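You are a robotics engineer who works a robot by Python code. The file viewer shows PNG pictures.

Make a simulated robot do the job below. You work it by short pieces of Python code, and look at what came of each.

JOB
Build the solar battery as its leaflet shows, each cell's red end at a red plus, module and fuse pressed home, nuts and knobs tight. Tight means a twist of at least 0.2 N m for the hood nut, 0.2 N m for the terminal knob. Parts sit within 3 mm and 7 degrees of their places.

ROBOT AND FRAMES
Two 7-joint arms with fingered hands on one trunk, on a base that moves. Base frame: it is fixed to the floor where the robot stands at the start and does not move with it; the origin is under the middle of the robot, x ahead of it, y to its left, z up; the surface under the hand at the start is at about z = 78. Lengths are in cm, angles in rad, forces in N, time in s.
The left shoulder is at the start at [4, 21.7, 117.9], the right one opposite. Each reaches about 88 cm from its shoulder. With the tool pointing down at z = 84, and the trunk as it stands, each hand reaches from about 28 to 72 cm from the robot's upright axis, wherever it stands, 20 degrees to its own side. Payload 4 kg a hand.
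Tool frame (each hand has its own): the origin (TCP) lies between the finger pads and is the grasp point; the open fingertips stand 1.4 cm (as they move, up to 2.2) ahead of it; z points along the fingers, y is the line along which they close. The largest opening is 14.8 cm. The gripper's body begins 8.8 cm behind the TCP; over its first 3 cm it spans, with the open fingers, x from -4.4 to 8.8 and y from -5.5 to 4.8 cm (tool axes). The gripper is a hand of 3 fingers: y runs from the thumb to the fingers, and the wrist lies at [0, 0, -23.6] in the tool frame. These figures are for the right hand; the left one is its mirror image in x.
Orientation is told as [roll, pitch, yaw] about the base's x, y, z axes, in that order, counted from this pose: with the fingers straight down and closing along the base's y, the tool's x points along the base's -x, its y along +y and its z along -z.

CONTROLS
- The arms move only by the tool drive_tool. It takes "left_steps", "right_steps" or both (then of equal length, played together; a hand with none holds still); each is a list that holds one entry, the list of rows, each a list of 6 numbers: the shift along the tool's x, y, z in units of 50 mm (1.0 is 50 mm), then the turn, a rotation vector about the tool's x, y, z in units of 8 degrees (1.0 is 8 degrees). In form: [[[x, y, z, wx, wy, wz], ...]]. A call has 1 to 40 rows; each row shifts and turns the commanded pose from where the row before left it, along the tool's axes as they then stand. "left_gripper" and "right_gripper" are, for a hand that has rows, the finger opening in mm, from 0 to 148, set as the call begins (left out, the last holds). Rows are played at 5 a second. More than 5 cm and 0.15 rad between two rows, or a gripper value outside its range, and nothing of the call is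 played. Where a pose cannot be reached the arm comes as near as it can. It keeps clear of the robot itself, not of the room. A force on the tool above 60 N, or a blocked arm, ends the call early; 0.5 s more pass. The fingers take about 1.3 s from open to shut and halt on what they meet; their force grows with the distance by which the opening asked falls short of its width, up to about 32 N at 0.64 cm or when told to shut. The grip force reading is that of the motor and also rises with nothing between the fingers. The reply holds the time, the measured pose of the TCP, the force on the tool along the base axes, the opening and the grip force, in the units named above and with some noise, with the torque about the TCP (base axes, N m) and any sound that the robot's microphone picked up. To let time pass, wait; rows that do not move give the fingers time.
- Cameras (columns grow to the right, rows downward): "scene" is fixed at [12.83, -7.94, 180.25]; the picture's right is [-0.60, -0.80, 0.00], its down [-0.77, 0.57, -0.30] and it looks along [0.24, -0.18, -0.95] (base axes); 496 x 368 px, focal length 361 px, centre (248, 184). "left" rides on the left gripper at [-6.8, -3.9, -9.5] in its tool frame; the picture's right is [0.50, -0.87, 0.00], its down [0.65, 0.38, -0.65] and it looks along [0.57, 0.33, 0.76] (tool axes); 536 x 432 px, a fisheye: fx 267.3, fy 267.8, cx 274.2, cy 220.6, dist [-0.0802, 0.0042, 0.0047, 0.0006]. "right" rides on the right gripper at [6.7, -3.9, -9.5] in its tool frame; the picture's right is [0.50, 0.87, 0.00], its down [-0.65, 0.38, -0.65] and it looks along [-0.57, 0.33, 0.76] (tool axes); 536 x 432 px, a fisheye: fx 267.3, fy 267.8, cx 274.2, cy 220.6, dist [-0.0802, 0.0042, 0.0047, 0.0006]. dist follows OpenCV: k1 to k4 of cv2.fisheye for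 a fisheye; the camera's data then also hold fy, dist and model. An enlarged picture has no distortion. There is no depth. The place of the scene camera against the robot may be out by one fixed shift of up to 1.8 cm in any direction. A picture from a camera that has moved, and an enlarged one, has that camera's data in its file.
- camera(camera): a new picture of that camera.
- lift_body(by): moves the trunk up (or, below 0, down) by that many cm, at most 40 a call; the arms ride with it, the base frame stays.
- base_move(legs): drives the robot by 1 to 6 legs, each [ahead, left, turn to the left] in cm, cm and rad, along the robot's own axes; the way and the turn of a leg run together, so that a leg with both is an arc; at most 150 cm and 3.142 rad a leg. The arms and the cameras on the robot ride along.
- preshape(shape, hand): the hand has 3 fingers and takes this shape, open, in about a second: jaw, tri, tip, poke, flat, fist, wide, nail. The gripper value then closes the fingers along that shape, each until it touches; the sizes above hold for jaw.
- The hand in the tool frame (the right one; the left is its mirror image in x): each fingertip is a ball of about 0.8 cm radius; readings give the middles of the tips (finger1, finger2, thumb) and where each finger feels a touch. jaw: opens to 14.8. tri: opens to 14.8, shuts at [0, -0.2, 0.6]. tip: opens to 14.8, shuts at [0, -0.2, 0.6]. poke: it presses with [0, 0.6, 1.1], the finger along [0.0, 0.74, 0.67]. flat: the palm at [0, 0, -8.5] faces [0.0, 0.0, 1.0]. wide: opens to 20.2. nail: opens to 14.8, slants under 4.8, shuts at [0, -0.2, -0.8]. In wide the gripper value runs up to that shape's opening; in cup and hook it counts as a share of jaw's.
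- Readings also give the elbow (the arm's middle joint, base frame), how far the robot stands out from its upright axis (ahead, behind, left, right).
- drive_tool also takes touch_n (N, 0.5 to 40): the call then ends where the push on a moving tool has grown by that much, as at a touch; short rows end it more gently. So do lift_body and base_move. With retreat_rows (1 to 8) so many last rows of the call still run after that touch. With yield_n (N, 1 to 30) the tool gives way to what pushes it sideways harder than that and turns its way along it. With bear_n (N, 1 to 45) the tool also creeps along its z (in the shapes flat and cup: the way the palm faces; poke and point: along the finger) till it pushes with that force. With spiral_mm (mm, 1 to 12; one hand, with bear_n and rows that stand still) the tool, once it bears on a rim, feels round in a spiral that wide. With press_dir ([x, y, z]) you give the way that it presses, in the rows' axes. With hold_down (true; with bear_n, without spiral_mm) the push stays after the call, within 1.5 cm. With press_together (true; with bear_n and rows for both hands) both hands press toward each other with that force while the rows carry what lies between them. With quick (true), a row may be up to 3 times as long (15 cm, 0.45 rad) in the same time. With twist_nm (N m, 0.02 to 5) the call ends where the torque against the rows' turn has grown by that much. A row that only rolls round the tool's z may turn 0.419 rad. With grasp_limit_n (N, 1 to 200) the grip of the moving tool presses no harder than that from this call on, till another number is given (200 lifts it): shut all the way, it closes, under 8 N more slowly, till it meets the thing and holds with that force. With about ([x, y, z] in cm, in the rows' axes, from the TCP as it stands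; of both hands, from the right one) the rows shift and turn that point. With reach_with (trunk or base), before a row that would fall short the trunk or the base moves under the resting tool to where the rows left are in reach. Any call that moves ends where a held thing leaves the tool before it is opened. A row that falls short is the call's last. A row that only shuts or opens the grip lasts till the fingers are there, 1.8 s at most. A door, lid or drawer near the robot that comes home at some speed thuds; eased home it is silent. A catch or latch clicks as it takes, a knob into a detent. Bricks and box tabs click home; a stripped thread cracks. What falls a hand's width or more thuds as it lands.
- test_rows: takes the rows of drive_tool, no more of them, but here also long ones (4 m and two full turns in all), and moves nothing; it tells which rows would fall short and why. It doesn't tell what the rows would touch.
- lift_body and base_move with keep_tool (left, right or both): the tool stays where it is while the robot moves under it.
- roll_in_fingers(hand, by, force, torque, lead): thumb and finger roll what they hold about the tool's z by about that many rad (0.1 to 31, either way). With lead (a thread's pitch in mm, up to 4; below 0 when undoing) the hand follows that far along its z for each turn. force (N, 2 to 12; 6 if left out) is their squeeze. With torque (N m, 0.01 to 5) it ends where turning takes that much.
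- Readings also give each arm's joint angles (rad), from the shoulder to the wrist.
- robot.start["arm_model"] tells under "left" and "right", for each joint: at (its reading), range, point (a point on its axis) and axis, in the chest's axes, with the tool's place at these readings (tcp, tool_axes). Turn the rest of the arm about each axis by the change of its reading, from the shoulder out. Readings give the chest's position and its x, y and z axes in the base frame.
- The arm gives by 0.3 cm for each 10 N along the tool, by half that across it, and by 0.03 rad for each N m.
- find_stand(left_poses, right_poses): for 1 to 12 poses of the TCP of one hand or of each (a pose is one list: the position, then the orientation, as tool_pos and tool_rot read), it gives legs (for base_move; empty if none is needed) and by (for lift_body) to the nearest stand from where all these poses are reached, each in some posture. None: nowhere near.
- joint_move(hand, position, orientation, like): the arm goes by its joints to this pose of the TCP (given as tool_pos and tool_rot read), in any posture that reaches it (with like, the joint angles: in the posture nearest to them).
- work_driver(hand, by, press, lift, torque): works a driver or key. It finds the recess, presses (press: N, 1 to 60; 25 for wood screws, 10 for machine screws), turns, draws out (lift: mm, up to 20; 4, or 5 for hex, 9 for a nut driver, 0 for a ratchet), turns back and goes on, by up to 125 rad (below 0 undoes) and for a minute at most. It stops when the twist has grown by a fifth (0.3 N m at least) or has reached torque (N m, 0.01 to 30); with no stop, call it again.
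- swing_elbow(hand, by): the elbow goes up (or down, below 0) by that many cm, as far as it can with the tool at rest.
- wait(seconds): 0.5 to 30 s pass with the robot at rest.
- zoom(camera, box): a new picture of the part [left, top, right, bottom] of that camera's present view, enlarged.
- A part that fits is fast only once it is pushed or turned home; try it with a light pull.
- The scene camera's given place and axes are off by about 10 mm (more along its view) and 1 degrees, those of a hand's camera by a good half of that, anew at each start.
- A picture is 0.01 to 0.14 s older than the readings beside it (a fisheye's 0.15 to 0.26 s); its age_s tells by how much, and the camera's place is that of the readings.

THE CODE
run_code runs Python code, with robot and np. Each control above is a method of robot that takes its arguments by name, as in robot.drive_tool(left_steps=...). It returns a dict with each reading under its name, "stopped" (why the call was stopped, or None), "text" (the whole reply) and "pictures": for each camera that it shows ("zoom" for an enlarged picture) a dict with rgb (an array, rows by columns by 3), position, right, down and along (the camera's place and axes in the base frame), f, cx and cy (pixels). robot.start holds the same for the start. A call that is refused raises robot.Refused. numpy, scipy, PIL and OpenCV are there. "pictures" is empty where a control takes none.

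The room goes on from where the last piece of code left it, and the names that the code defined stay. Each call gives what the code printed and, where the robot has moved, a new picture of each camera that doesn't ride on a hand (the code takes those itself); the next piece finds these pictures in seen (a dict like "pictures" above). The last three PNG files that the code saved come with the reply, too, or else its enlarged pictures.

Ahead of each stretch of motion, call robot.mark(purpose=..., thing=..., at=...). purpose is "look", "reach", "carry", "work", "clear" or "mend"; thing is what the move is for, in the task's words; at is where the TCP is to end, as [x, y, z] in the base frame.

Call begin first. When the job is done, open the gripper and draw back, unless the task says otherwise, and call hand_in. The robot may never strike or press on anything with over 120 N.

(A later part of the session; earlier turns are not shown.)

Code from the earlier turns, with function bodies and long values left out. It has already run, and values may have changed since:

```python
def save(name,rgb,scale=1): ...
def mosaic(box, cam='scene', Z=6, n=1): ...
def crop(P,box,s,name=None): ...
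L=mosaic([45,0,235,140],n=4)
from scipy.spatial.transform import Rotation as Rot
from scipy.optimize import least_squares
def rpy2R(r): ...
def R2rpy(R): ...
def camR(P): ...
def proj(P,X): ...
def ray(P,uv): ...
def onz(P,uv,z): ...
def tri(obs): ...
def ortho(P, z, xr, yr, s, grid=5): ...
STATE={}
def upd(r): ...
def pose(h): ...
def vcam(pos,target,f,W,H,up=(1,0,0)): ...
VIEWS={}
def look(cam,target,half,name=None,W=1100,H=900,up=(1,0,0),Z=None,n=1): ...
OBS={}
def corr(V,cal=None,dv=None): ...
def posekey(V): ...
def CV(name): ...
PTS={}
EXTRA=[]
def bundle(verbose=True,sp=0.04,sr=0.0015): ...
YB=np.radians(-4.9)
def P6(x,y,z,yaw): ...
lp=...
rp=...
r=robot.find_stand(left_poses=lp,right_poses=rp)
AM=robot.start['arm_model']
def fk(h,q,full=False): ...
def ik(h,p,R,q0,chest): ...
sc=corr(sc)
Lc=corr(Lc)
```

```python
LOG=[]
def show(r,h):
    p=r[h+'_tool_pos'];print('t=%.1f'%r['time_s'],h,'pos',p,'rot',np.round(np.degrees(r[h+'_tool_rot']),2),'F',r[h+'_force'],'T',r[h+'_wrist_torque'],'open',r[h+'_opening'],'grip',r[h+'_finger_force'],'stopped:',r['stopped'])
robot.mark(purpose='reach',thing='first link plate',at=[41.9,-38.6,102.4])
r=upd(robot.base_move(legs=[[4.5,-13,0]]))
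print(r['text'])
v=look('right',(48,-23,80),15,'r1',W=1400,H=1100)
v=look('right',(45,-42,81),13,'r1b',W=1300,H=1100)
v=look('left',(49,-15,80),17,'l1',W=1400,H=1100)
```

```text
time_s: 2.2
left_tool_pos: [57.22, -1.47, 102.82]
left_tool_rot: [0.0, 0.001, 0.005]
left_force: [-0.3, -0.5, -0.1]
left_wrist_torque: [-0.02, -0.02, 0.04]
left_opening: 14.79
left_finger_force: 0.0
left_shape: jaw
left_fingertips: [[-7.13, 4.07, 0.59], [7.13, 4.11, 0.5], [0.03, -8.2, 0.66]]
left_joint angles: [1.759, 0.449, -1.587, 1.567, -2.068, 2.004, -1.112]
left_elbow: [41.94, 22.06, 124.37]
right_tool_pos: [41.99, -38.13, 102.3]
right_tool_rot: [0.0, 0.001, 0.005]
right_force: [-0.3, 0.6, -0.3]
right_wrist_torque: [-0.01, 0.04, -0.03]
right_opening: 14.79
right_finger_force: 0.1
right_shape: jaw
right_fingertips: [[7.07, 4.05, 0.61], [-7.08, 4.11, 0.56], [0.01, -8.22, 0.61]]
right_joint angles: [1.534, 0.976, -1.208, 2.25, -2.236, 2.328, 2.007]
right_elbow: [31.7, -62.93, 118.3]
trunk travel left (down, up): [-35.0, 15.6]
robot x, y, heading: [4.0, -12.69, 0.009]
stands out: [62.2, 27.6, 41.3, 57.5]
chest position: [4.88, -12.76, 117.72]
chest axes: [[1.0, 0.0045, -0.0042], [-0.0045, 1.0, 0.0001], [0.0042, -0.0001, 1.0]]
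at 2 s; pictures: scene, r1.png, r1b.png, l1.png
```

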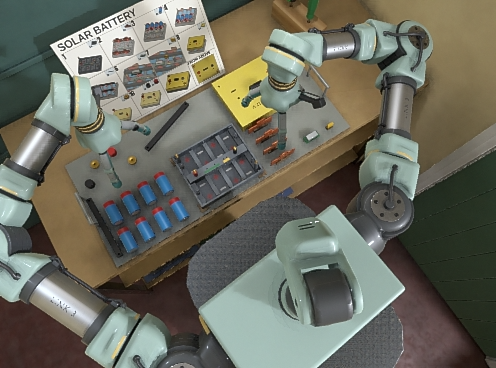

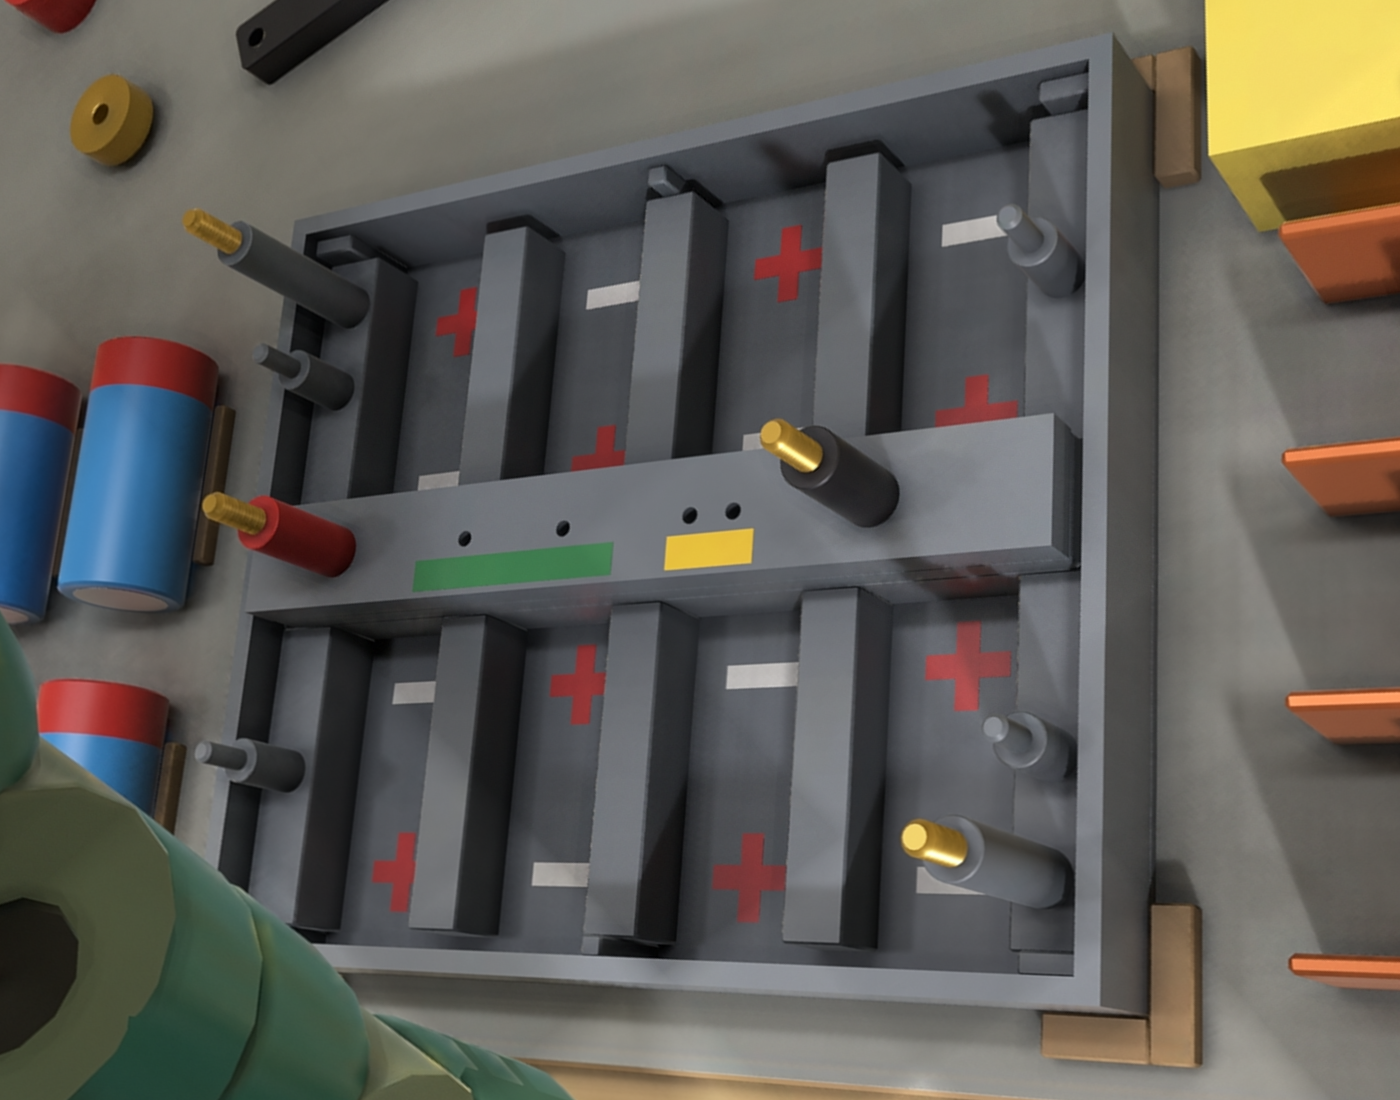

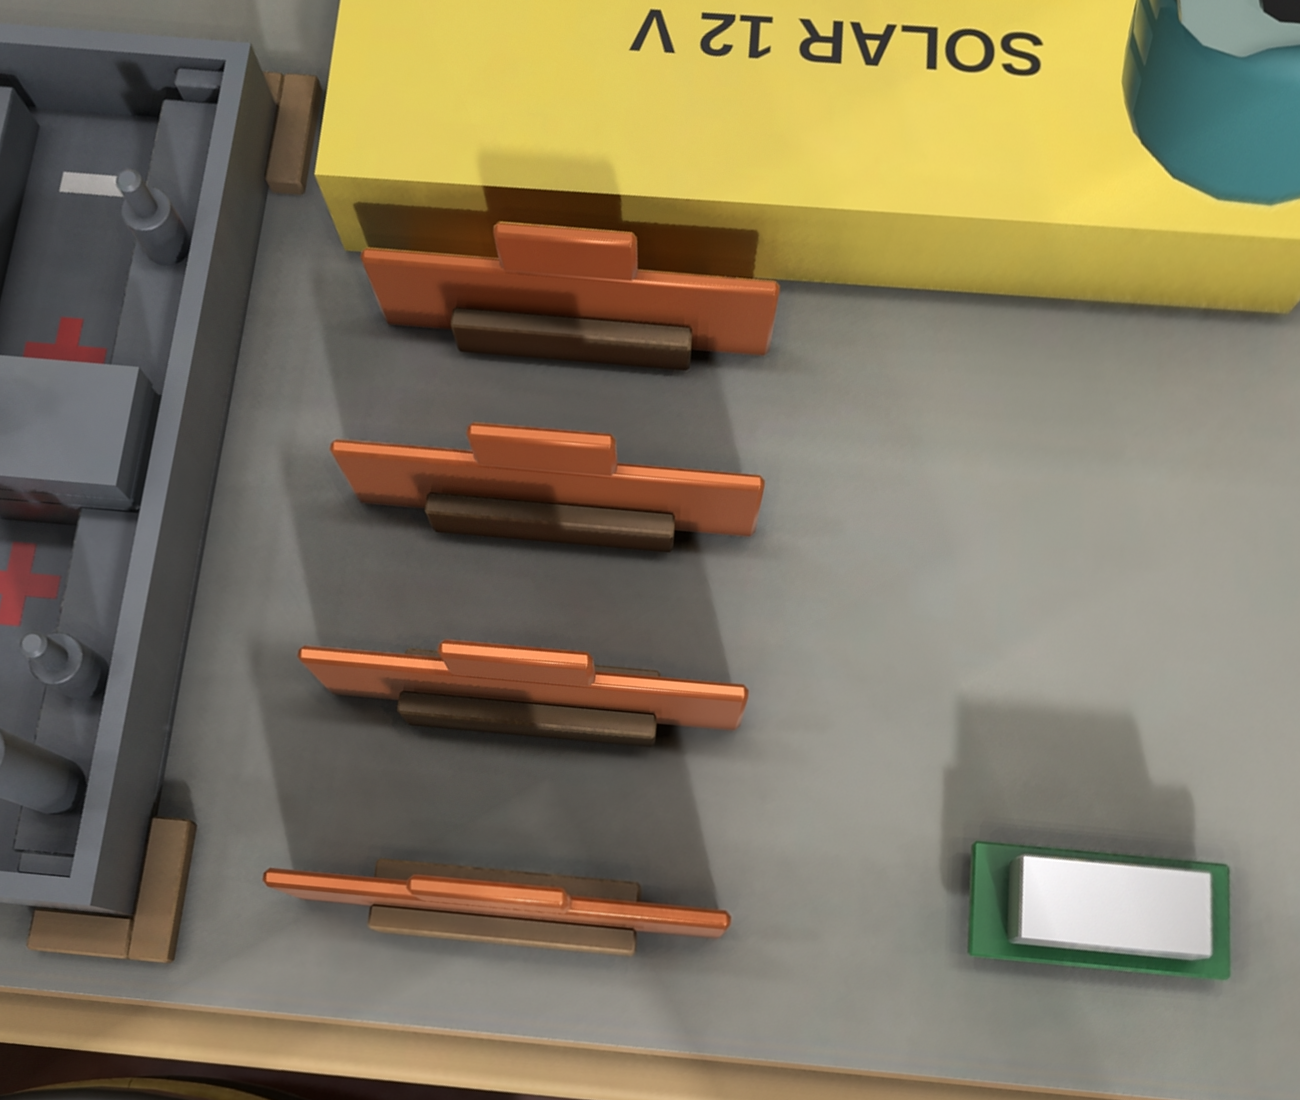

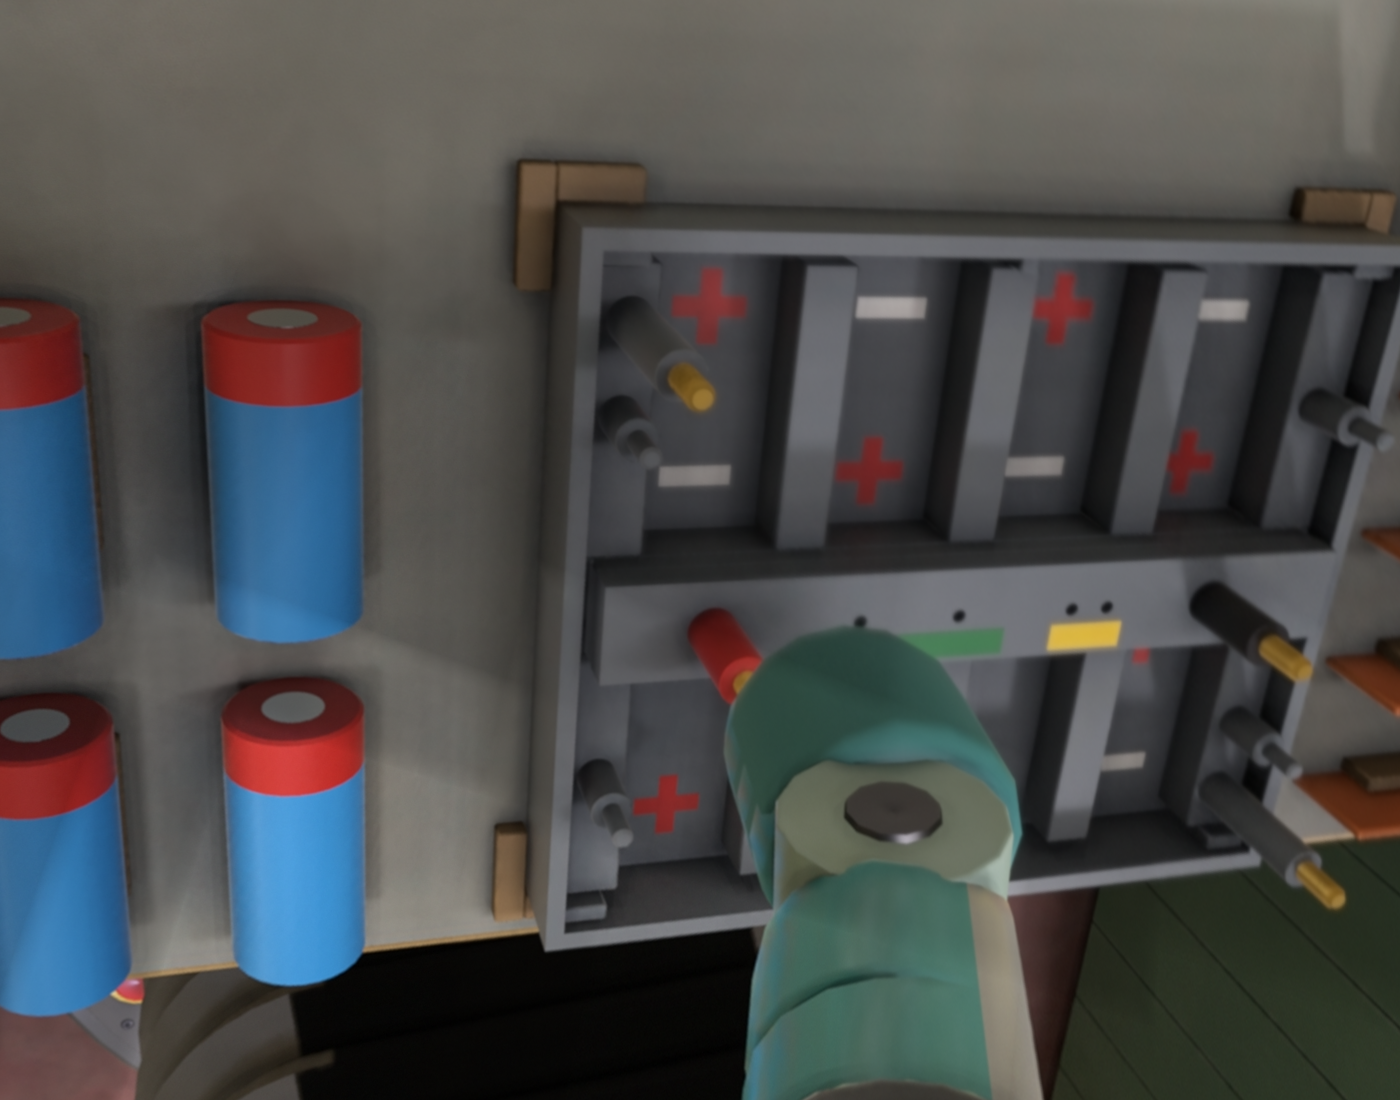

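```python
v=look('scene',(49.3,-23,80),13,'s1',W=1300,H=1150,n=2)
v=look('scene',(48,-44,81),13,'s1b',W=1300,H=1300)
v=look('scene',(54,3,81),16,'s1c',W=1200,H=1400)
```

```text
at 2 s; pictures: s1.png, s1b.png, s1c.png
```

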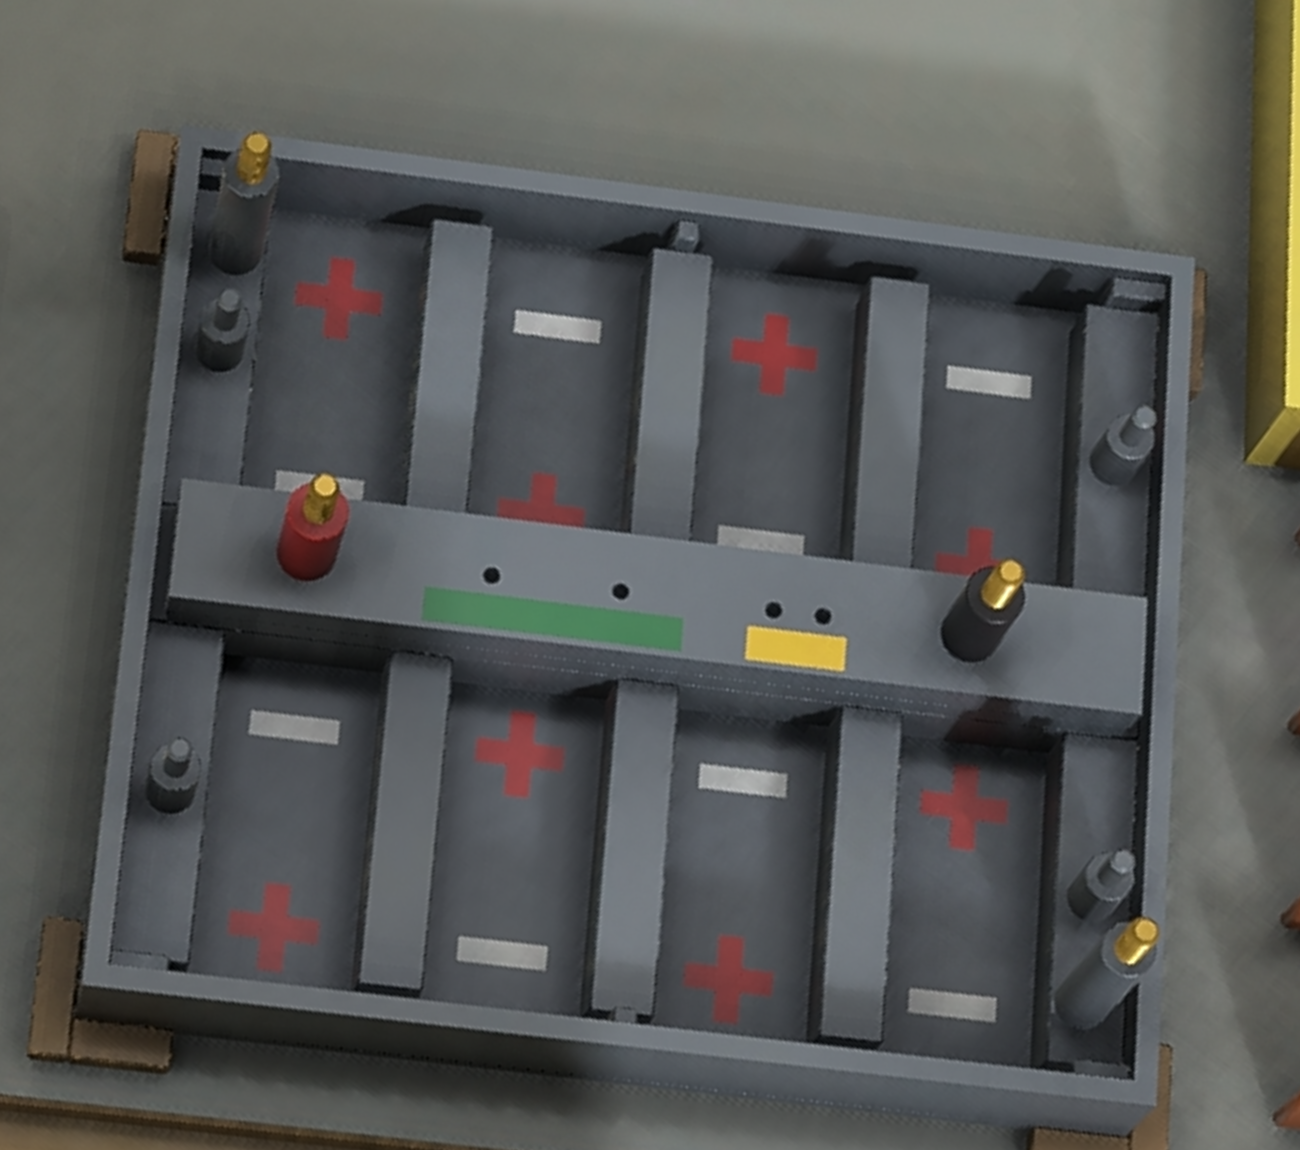

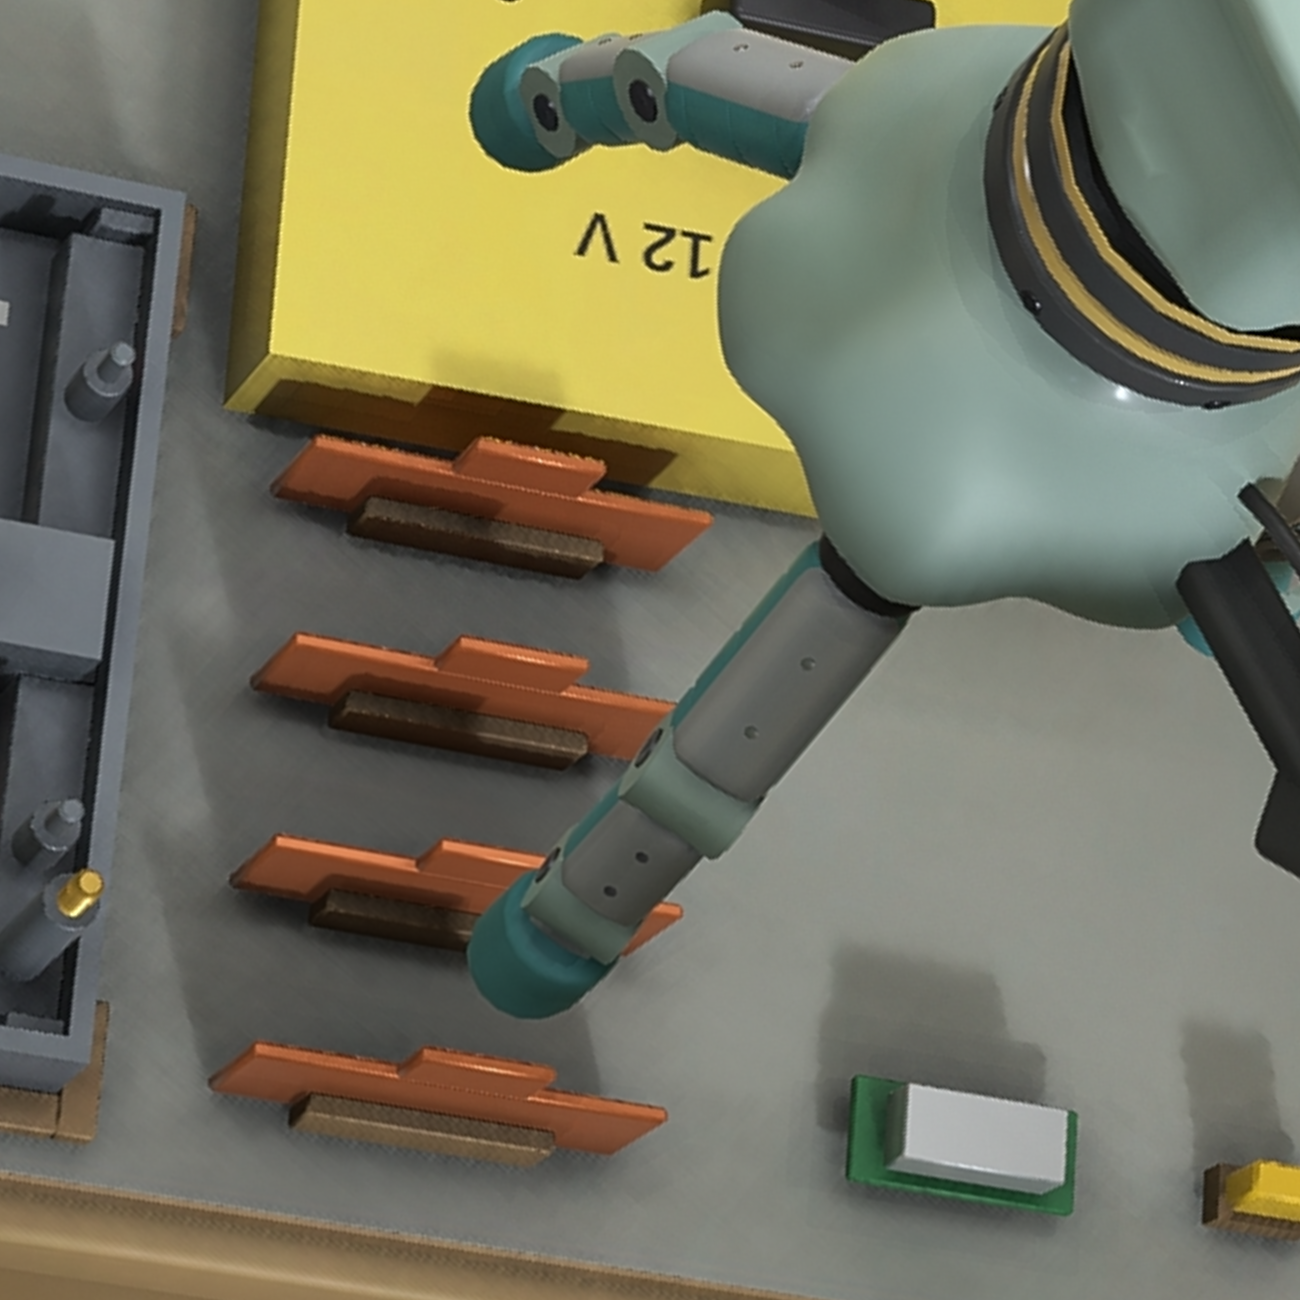

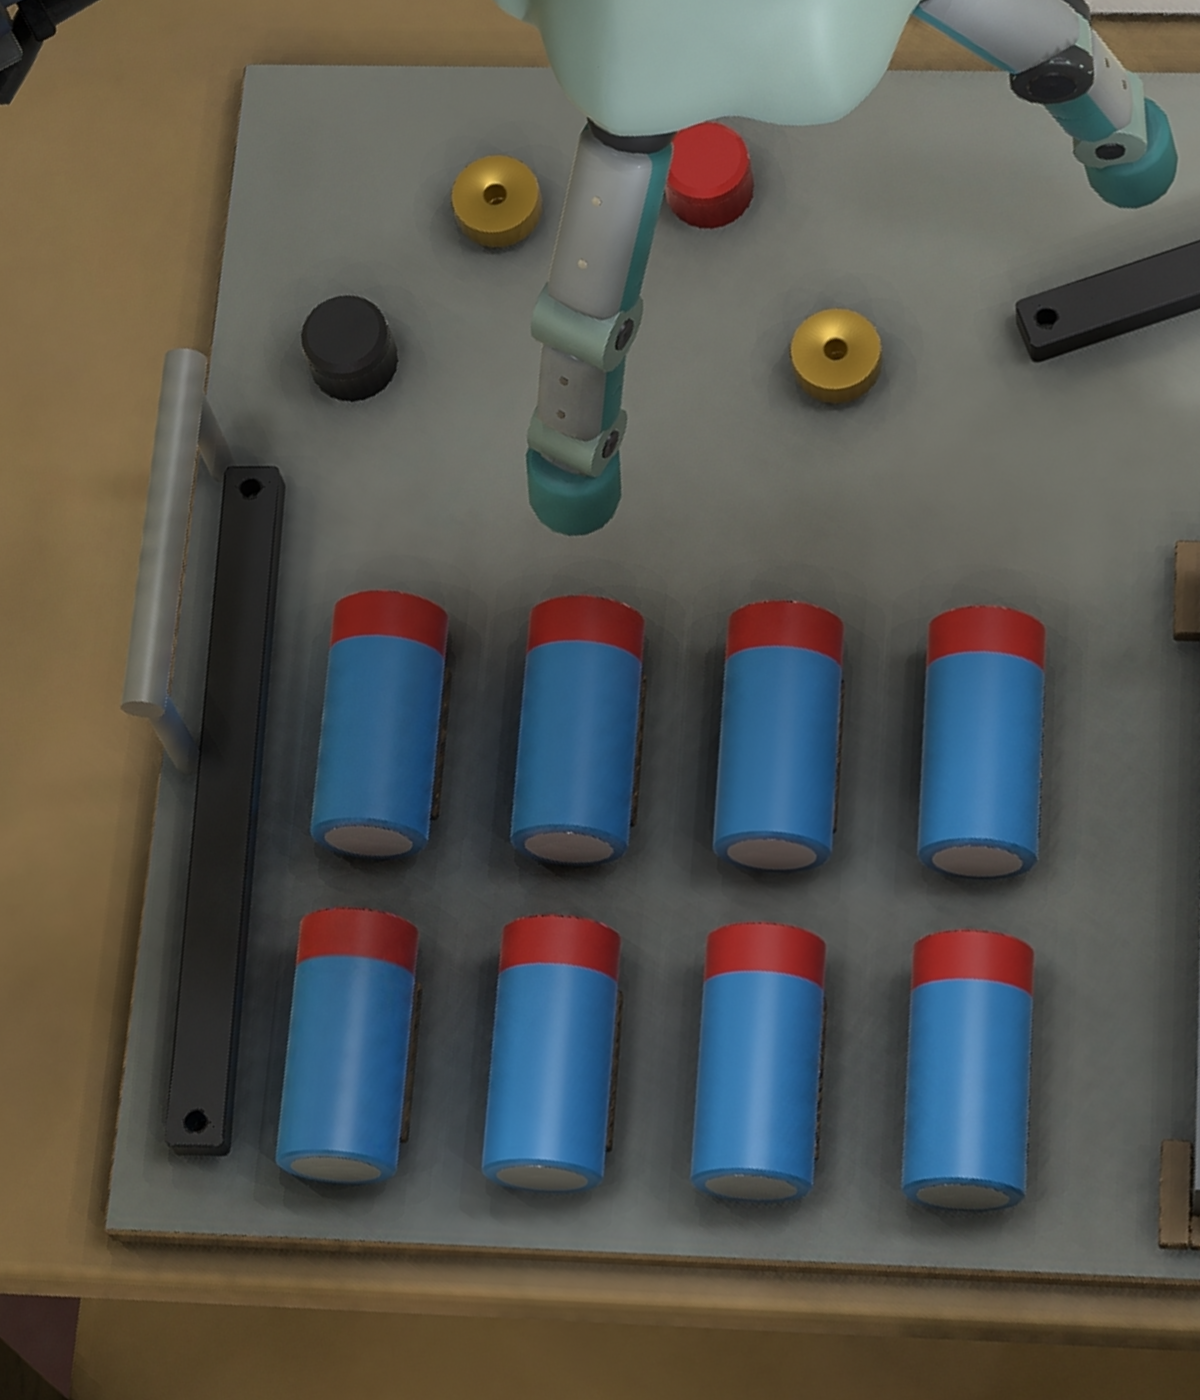

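```python
OBS['r1']=dict(h1=(464,538),h2=(562,528),f1=(689,515),f2=(733,511),gFL=(190,219),red=(211,506),blk=(771,434),gNR=(915,835),pFL=(260,354),pNL=(203,752),pFR=(1009,216),pNR=(993,727),cFL=(295,219),cFR=(1113,33),cNR=(1099,1005),F3p=(790,262),N2p=(584,684),N4p=(967,666),N3p=(751,877),grNL=(413,591),grNR=(611,574),grFR=(613,542),yNR=(752,563),yFL=(666,537),spNL=(246,611),spNR=(1052,546),spFR=(1053,414),bNRo=(1201,1065),iNR=(1073,976),iFR=(1088,60),iFL=(304,234),
 rF3l=(827,162),rF3r=(879,153),rF2l=(646,201),rF2r=(693,192),rF1l=(485,234),rF1r=(526,226),rN1l=(410,928),rN1r=(454,929),rN3l=(782,941),rN3r=(840,943))
OBS['s1']=dict(h1=(491,575),h2=(620,591),f1=(773,610),f2=(823,616),gFL=(257,143),red=(324,484),blk=(1010,571),gNR=(1144,929),pFL=(230,299),pNL=(180,747),pFR=(1143,416),pNR=(1122,860),cFL=(182,128),cFR=(1195,258),cNL=(83,983),cNR=(1156,1104),F1p=(339,298),F3p=(774,354),F2m=(557,326),F4m=(988,382),N1m=(294,727),N2p=(519,754),N3m=(743,780),N4p=(964,807),N1p=(273,927),N2m=(502,953),N3p=(728,978),N4m=(952,1004),spFL=(182,479),spNL=(169,596),spFR=(1146,598),spNR=(1141,711),iFR=(1171,275),iNR=(1133,1079),iFL=(202,149),iNL=(109,965),
 rF1l=(433,221),rF1r=(492,227),rF2l=(653,251),rF2r=(711,256),rF3l=(871,279),rF3r=(929,284),rN1l=(361,983),rN1r=(421,989),rN3l=(822,1037),rN3r=(882,1042))
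OBS['r0'].update(rF1l=(473,290),rF1r=(524,288),rF2l=(661,281),rF2r=(714,279),rF3l=(859,270),rF3r=(914,268),rN1l=(355,966),rN1r=(417,970),rN3l=(819,987),rN3r=(888,990),iFR=(1141,210),iNR=(1165,1011),iNL=(96,968),spFR=(1133,493),spNR=(1135,606))
OBS['l1']=dict(h1=(860,621),h2=(959,616),f1=(1071,609),f2=(1106,607),gFL=(702,398),blk=(1303,670),gNR=(1336,899),pFL=(650,458),pNL=(621,838),pFR=(1386,441),pNR=(1294,770),cFL=(583,227),cNL=(547,950),F1p=(710,305),F2m=(891,307),F3p=(1063,308),F1m=(694,475),F2p=(869,470),N1p=(666,803),yFL=(1050,624),yNR=(1118,646),grNR=(1001,652),grFR=(1003,628),spFL=(606,586),spNL=(600,684),iFL=(603,251),iNL=(564,933))
OBS['r1b']=dict(L1a=(266,876),L1b=(729,919),L1ta=(411,884),L1tb=(567,898),L2a=(301,652),L2b=(746,691),L2ta=(443,646),L2tb=(591,659),L3a=(333,445),L3b=(762,482),L3ta=(471,429),L3tb=(614,438),L4a=(364,253),L4b=(778,287),L4ta=(497,226),L4tb=(635,237),
  modFL=(1023,855),modFR=(1211,871),modNR=(1212,956),modNL=(1020,938),pcbNL=(970,954),pcbFL=(974,842),pcbFR=(1228,865),pcbNR=(1228,978),hdNL=(316,175),hdNLb=(342,249))
OBS['s1b']=dict(L1a=(256,1045),L1b=(666,1113),L1ta=(424,1051),L1tb=(555,1072),L2a=(277,838),L2b=(682,910),L2ta=(442,843),L3a=(297,636),L3ta=(461,640),L3tb=(587,662),L4a=(317,438),L4b=(711,517),L4ta=(479,440),L4tb=(605,465),
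  modFL=(907,1083),modFR=(1067,1109),modNR=(1064,1180),modNL=(904,1153),pcbNL=(850,1177),pcbFL=(855,1076),pcbFR=(1076,1112),pcbNR=(1072,1213),hdNL=(271,353),hdNLb=(224,407))
OBS['r0b'].update(L1ta=(373,746),L1tb=(518,777),L2a=(226,501),L2ta=(410,515),L3a=(268,295),L3ta=(444,307),L3tb=(573,348),L4a=(305,106),hdNLb=(222,102))
OBS['r0'].update(hdNL=(1268,296),hdNLb=(1256,388))
# level constraints
EXTRA[:]=[lambda X:np.array([X('cNL')[2]-X('cFR')[2],X('cFL')[2]-X('cNR')[2],X('gFL')[2]-X('gNR')[2],X('pFR')[2]-X('pNL')[2],X('F1p')[2]-X('N4m')[2],X('F4m')[2]-X('N1p')[2]])/0.03]
bundle(sp=0.06,sr=0.002)
def boxframe():
    global BO,BR,YB
    c=np.mean([PTS[k] for k in('cNL','cNR','cFL','cFR','pFL','pFR','pNL','pNR')],0)
    d=sum(PTS[a]-PTS[b] for a,b in(('cNR','cNL'),('cFR','cFL'),('pFR','pFL'),('pNR','pNL'),('spNR','spNL'),('spFR','spFL')))
    YB=np.arctan2(d[0],-d[1])
    BR=np.array([[np.sin(YB),-np.cos(YB),0],[np.cos(YB),np.sin(YB),0],[0,0,1]]).T
    BO=np.array([c[0],c[1],0]);print('box',BO,np.degrees(YB))
def B2W(p): return BO+np.asarray(p,float)@BR.T
def W2B(p): return (np.asarray(p,float)-BO)@BR
boxframe()
for k,p in PTS.items(): print(k,np.round(W2B(p),2),end='; ')
```

```text
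r0 rms px 0.78 []
l0 rms px 0.56 []
s0 rms px 0.50 []
r0b rms px 1.06 [('modNR', [0.4, 6.1])]
s0b rms px 0.61 []
r1 rms px 0.79 []
s1 rms px 0.62 []
l1 rms px 0.54 []
r1b rms px 0.60 []
s1b rms px 0.61 []
scene [-0.446  1.616  1.676] [-0.129  0.386 -0.254] sd [0.373 0.375 0.446] [0.12  0.124 0.22 ]
left [ 0.069 -0.265  0.18 ] [-0.112  0.584 -0.188] sd [0.298 0.312 0.291] [0.133 0.163 0.224]
right [-0.12   0.114 -0.069] [-0.041  0.816 -0.735] sd [0.298 0.309 0.29 ] [0.115 0.143 0.229]
('left', np.float64(59.4), np.float64(7.0), np.float64(112.2)) [0.027 0.026 0.028] [0.017 0.037 0.004]
('left', np.float64(64.0), np.float64(-5.4), np.float64(112.2)) [-0.029 -0.032 -0.032] [-0.006 -0.004  0.004]
('right', np.float64(30.6), np.float64(-29.4), np.float64(111.9)) [ 0.012 -0.016  0.04 ] [-0.033 -0.068  0.014]
('right', np.float64(35.3), np.float64(-42.0), np.float64(111.9)) [-0.009  0.019 -0.038] [0.033 0.119 0.022]
h1 sd [0.287 0.296 0.323]
box [ 47.277 -21.899   0.   ] -4.537757864292523
h1 [-3.48 -0.   82.6 ]; h2 [-0.9  -0.01 82.62]; f1 [ 2.17 -0.01 82.61]; f2 [ 3.17 -0.01 82.6 ]; gFL [-9.12  6.84 86.42]; red [-7.14  0.01 86.39]; gNR [ 9.09 -6.82 86.41]; pFL [-9.21  4.66 83.72]; pNL [-9.22 -4.65 83.72]; cNL [-10.48  -9.    81.98]; cNR [10.48 -9.02 82.  ]; F1p [-6.83  6.75 79.44]; N2p [-2.29 -2.57 79.41]; N4p [ 6.83 -2.59 79.43]; N1p [-6.85 -6.74 79.41]; N3p [ 2.27 -6.73 79.42]; F2m [-2.29  6.74 79.46]; N3m [ 2.26 -2.59 79.47]; N2m [-2.3  -6.75 79.46]; grNL [-4.76 -1.08 82.58]; grNR [ 0.41 -1.08 82.61]; grFR [ 0.39 -0.42 82.59]; yNR [ 3.69 -1.12 82.64]; yFL [ 1.66 -0.39 82.6 ]; spFL [-9.71  1.23 82.56]; spNL [-9.7  -1.23 82.56]; bNLo [-11.32  -9.88  79.52]; bNRo [11.37 -9.79 79.34]; cFL [-10.48   9.01  81.99]; modFL [27.5  -6.46 81.1 ]; modFR [31.   -6.44 81.16]; modNR [30.95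 -7.95 81.27]; modNL [27.47 -7.97 81.17]; pcbNL [26.77 -8.32 80.08]; pcbFL [26.78 -6.17 80.  ]; fuFL [35.26 -6.91 81.33]; fuFR [37.09 -6.89 81.22]; L1a [13.64 -8.22 82.2 ]; L1b [22.05 -8.19 82.11]; L2b [22.04 -4.03 82.16]; L3b [22.04  0.1  82.19]; L2tb [19.18 -4.01 83.66]; blk [ 6.13 -0.   86.4 ]; pFR [ 9.21  4.65 83.73]; pNR [ 9.2  -4.66 83.71]; cFR [10.51  9.01 81.99]; F3p [ 2.3   6.74 79.47]; F4m [ 6.83  6.76 79.42]; N4m [ 6.83 -6.74 79.44]; rF1l [-5.17  8.07 81.03]; rF1r [-3.96  8.09 81.01]; rF2l [-0.61  8.04 81.04]; rF2r [ 0.6   8.09 80.98]; rF3l [ 3.95  8.06 81.04]; rF3r [ 5.16  8.07 81.02]; rN1l [-5.13 -8.09 80.99]; rN1r [-3.94 -8.08 80.94]; rN3l [ 3.96 -8.12 81.03]; rN3r [ 5.19 -8.11 81.01]; iFR [10.03  8.54 82.01]; iNR [10.01 -8.55 81.97]; iNL [-10.04  -8.56  81.97]; spFR [ 9.69  1.21 82.6 ]; spNR [ 9.7  -1.19 82.55]; hdNL [12.47  5.81 82.42]; hdNLb [12.45  5.75 79.22]; L1ta [16.53 -8.23 83.78]; L1tb [19.19 -8.19 83.65]; L2a [13.65 -4.06 82.23]; L2ta [16.53 -4.04 83.73]; L3a [13.64  0.1  82.23]; L3ta [16.52  0.1  83.79]; L3tb [19.18  0.2  83.63]; L4a [13.64  4.29 82.19]; iFL [-10.05   8.54  82.03]; L4b [22.06  4.32 82.11]; L4ta [16.51  4.28 83.81]; L4tb [19.18  4.31 83.76]; pcbFR [31.74 -6.13 79.88]; pcbNR [31.7  -8.28 79.99];
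at 2 s; pictures: none, as the robot has not moved
```

```python
from scipy.interpolate import PchipInterpolator, CubicSpline
def RY(deg,roll=0,pitch=0): return rpy2R([np.radians(roll),np.radians(pitch),np.radians(deg)+YB])
def rows_from(p,R,poses):
    rows=[]
    for p2,R2 in poses:
        rows.append(np.r_[R.T@(p2-p)/5,Rot.from_matrix(R.T@R2).as_rotvec()/np.radians(8)].tolist());p,R=p2,R2
    return rows
def ease(n):
    # trapezoid speed profile
    if n<=2: return np.arange(1,n+1)/n
    k=np.arange(n)+.5;a=max(1,min(3,n/3));v=np.minimum(1,np.minimum(k,n-k)/a);return np.cumsum(v)/v.sum()
CMD={}
def plan(h,wps,vmax=3.2,wmax=0.145,n=None,start=None,turn=None,blend=1.5,rs=(0,1)):
    """wps: world positions, last entry (pos,R). turn = signed yaw change in rad if over 150 deg. rs: share of the way in which the turn happens"""
    p0,Ra=start if start is not None else pose(h)
    pe,Rb=wps[-1];P=np.array([p0]+[np.asarray(w,float) for w in wps[:-1]]+[pe],float)
    seg=np.linalg.norm(np.diff(P,axis=0),axis=1);s=np.r_[0,np.cumsum(seg+1e-6)];N=600;ss=np.linspace(0,s[-1],N)
    Q=np.array([np.interp(ss,s,P[:,i]) for i in range(3)]).T
    if len(P)>2 and blend>0:
        k=min(N//3,int(blend/s[-1]*N))
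        if k>0:
            E=np.vstack([2*Q[0]-Q[k:0:-1],Q,2*Q[-1]-Q[-2:-k-2:-1]]);w=np.hanning(2*k+3)[1:-1];w/=w.sum()
            Q=np.array([np.convolve(E[:,i],w,'valid') for i in range(3)]).T
    if turn is None: turn=0.0;rest=Rot.from_matrix(Rb@Ra.T).as_rotvec()
    else: rest=Rot.from_matrix(Rot.from_rotvec([0,0,-turn]).as_matrix()@Rb@Ra.T).as_rotvec()
    ang=np.linalg.norm(rest+np.array([0,0,turn]))
    fr=np.clip((np.linspace(0,1,N)-rs[0])/(rs[1]-rs[0]),0,1)
    cost=np.r_[0,np.cumsum(np.maximum(np.linalg.norm(np.diff(Q,axis=0),axis=1)/vmax,np.diff(fr)*ang/wmax)+1e-9)]
    if n is None:
        n=max(1,int(np.ceil(cost[-1])))
        while np.diff(np.r_[0,ease(n)]).max()*cost[-1]>1.0: n+=1
    out=[]
    for e in ease(n):
        i=np.interp(e*cost[-1],cost,np.arange(N));f=np.interp(i,np.arange(N),fr)
        out.append((np.array([np.interp(i,np.arange(N),Q[:,k]) for k in range(3)]),Rot.from_rotvec([0,0,turn*f]).as_matrix()@Rot.from_rotvec(rest*f).as_matrix()@Ra))
    return rows_from(p0,Ra,out)
def drive(h,rows,grip=None,quiet=False,**kw):
    a={h+'_steps':[rows]}
    if grip is not None: a[h+'_gripper']=float(grip)
    r=upd(robot.drive_tool(**a,**kw));LOG.append(r['text'])
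    if not quiet:
        show(r,h);print('   box',np.round(W2B(r[h+'_tool_pos']),2),'yaw rel %.2f'%np.degrees(r[h+'_tool_rot'][2]-YB),'tips',r[h+'_fingertips'])
        known=set(robot.start.keys())
        for l in r['text'].split('\n'):
            if l.split(':')[0] not in known and l.strip(): print('   >>',l)
    return r
def go(h,wps,grip=None,hold=0,test=False,vmax=3.2,wmax=0.145,n=None,turn=None,blend=1.5,rs=(0,1),start=None,**kw):
    rows=plan(h,wps,vmax,wmax,n,start,turn,blend,rs)+[[0]*6]*hold
    if test:
        t=robot.test_rows(**{h+'_steps':[rows]});print(len(rows),t['text']);return
    r=drive(h,rows,grip,**kw);CMD[h]=wps[-1]
    if not kw.get('quiet'): print('   err',np.round(pose(h)[0]-wps[-1][0],2),np.round(np.degrees(Rot.from_matrix(pose(h)[1]@wps[-1][1].T).as_rotvec()),2),len(rows),'rows')
    return r
tgt=(B2W([17.85,-8.55,88.5]),RY(90))
go('right',[tgt],test=True)
robot.mark(purpose='reach',thing='first link plate',at=tgt[0].tolist())
r=go('right',[tgt],grip=22)
print(r['text'])
```

```text
14 every row is in reach
right fingertips at the last pose, as now bent (base frame): [[32.6, -45.7, 88.1], [33.7, -31.5, 88.1], [45.4, -39.6, 88.1]]
t=6.1 right pos [37.14, -39.07, 88.77] rot [ 0.23 -0.06 85.43] F [0.4, 0.1, 0.0] T [-0.01, 0.0, 0.02] open 2.13 grip 0.0 stopped: None
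   box [17.92 -8.75 88.77] yaw rel 89.97 tips [[1.61, 0.96, 0.61], [-1.61, 0.89, 0.66], [-0.02, -1.85, 0.61]]
   >> right joints allow a turn about the tool's z of: [2.618, -4.189]
   err [-0.2  -0.05  0.27] [ 0.08  0.22 -0.03] 14 rows
time_s: 6.1
left_tool_pos: [57.37, -1.56, 102.8]
left_tool_rot: [0.0, 0.001, 0.004]
left_force: [-0.8, -0.6, 0.6]
left_wrist_torque: [-0.01, 0.01, 0.02]
left_opening: 14.79
left_finger_force: 0.0
left_shape: jaw
left_fingertips: [[-7.13, 4.07, 0.59], [7.13, 4.11, 0.5], [0.03, -8.2, 0.66]]
left_joint angles: [1.759, 0.449, -1.587, 1.566, -2.066, 2.004, -1.114]
left_elbow: [42.05, 22.19, 124.22]
right_tool_pos: [37.14, -39.07, 88.77]
right_tool_rot: [0.004, -0.001, 1.491]
right_force: [0.4, 0.1, 0.0]
right_wrist_torque: [-0.01, 0.0, 0.02]
right_opening: 2.13
right_finger_force: 0.0
right_shape: jaw
right_fingertips: [[1.61, 0.96, 0.61], [-1.61, 0.89, 0.66], [-0.02, -1.85, 0.61]]
right_joint angles: [1.349, 1.091, -1.527, 2.435, -2.353, 1.881, 0.826]
right_elbow: [27.9, -65.39, 113.89]
right joints allow a turn about the tool's z of: [2.618, -4.189]
trunk travel left (down, up): [-35.0, 15.6]
robot x, y, heading: [4.0, -12.69, 0.009]
stands out: [62.3, 27.6, 41.2, 59.1]
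chest position: [4.98, -12.93, 117.8]
chest axes: [[1.0, 0.0045, -0.0043], [-0.0045, 1.0, 0.0009], [0.0043, -0.0009, 1.0]]
at 6 s; pictures: scene
```

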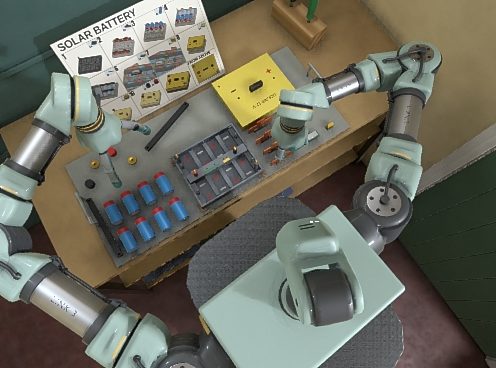

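```python
for i in range(4):
    r=robot.camera(camera='right');p=r['pictures']['right'];print(p['position'],p['along'],p['right'],r.get('right_tool_pos'),r.get('right_tool_rot'))
print(r['text'])
p=robot.camera(camera='left')['pictures']['left'];print(p['position'],p['along'],VIEWS['l1']['position'],VIEWS['l1']['base']['along'])
for n in('r0','r1','l0','l1'):
    V=VIEWS[n];p,R=V['tool'];print(n,R.T@(V['position']-p),R.T@V['base']['along'],R.T@V['base']['right'])
v=look('right',B2W([16,-7,84]),8,'r2a',W=1300,H=1100,up=(0,0,1))
v=look('right',B2W([0,0,81]),11,'r2',W=1400,H=1000,up=(0,0,1))
save('full.png',robot.camera(camera='right')['pictures']['right']['rgb'],2)
```

```text
[ 40.65 -46.17  98.47] [-0.286  0.592 -0.753] [-0.903 -0.429  0.005] None None
[ 40.65 -46.17  98.47] [-0.286  0.592 -0.753] [-0.903 -0.429  0.005] None None
[ 40.65 -46.17  98.47] [-0.286  0.592 -0.753] [-0.903 -0.429  0.005] None None
[ 40.65 -46.17  98.47] [-0.286  0.592 -0.753] [-0.903 -0.429  0.005] None None
taken
[ 64.12  -5.44 112.06] [-0.569  0.326 -0.755] [ 64.03  -5.38 112.16] [-0.569  0.325 -0.756]
r0 [ 6.805 -3.767 -9.51 ] [-0.566  0.327  0.756] [ 0.5    0.866 -0.   ]
r1 [ 6.699 -3.887 -9.583] [-0.567  0.327  0.756] [ 0.499  0.867 -0.001]
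l0 [-6.5   -3.951 -9.484] [0.565 0.326 0.758] [ 0.499 -0.866  0.   ]
l1 [-6.781 -3.944 -9.347] [0.566 0.328 0.756] [ 0.501 -0.865  0.   ]
at 6 s; pictures: r2a.png, r2.png, full.png
```

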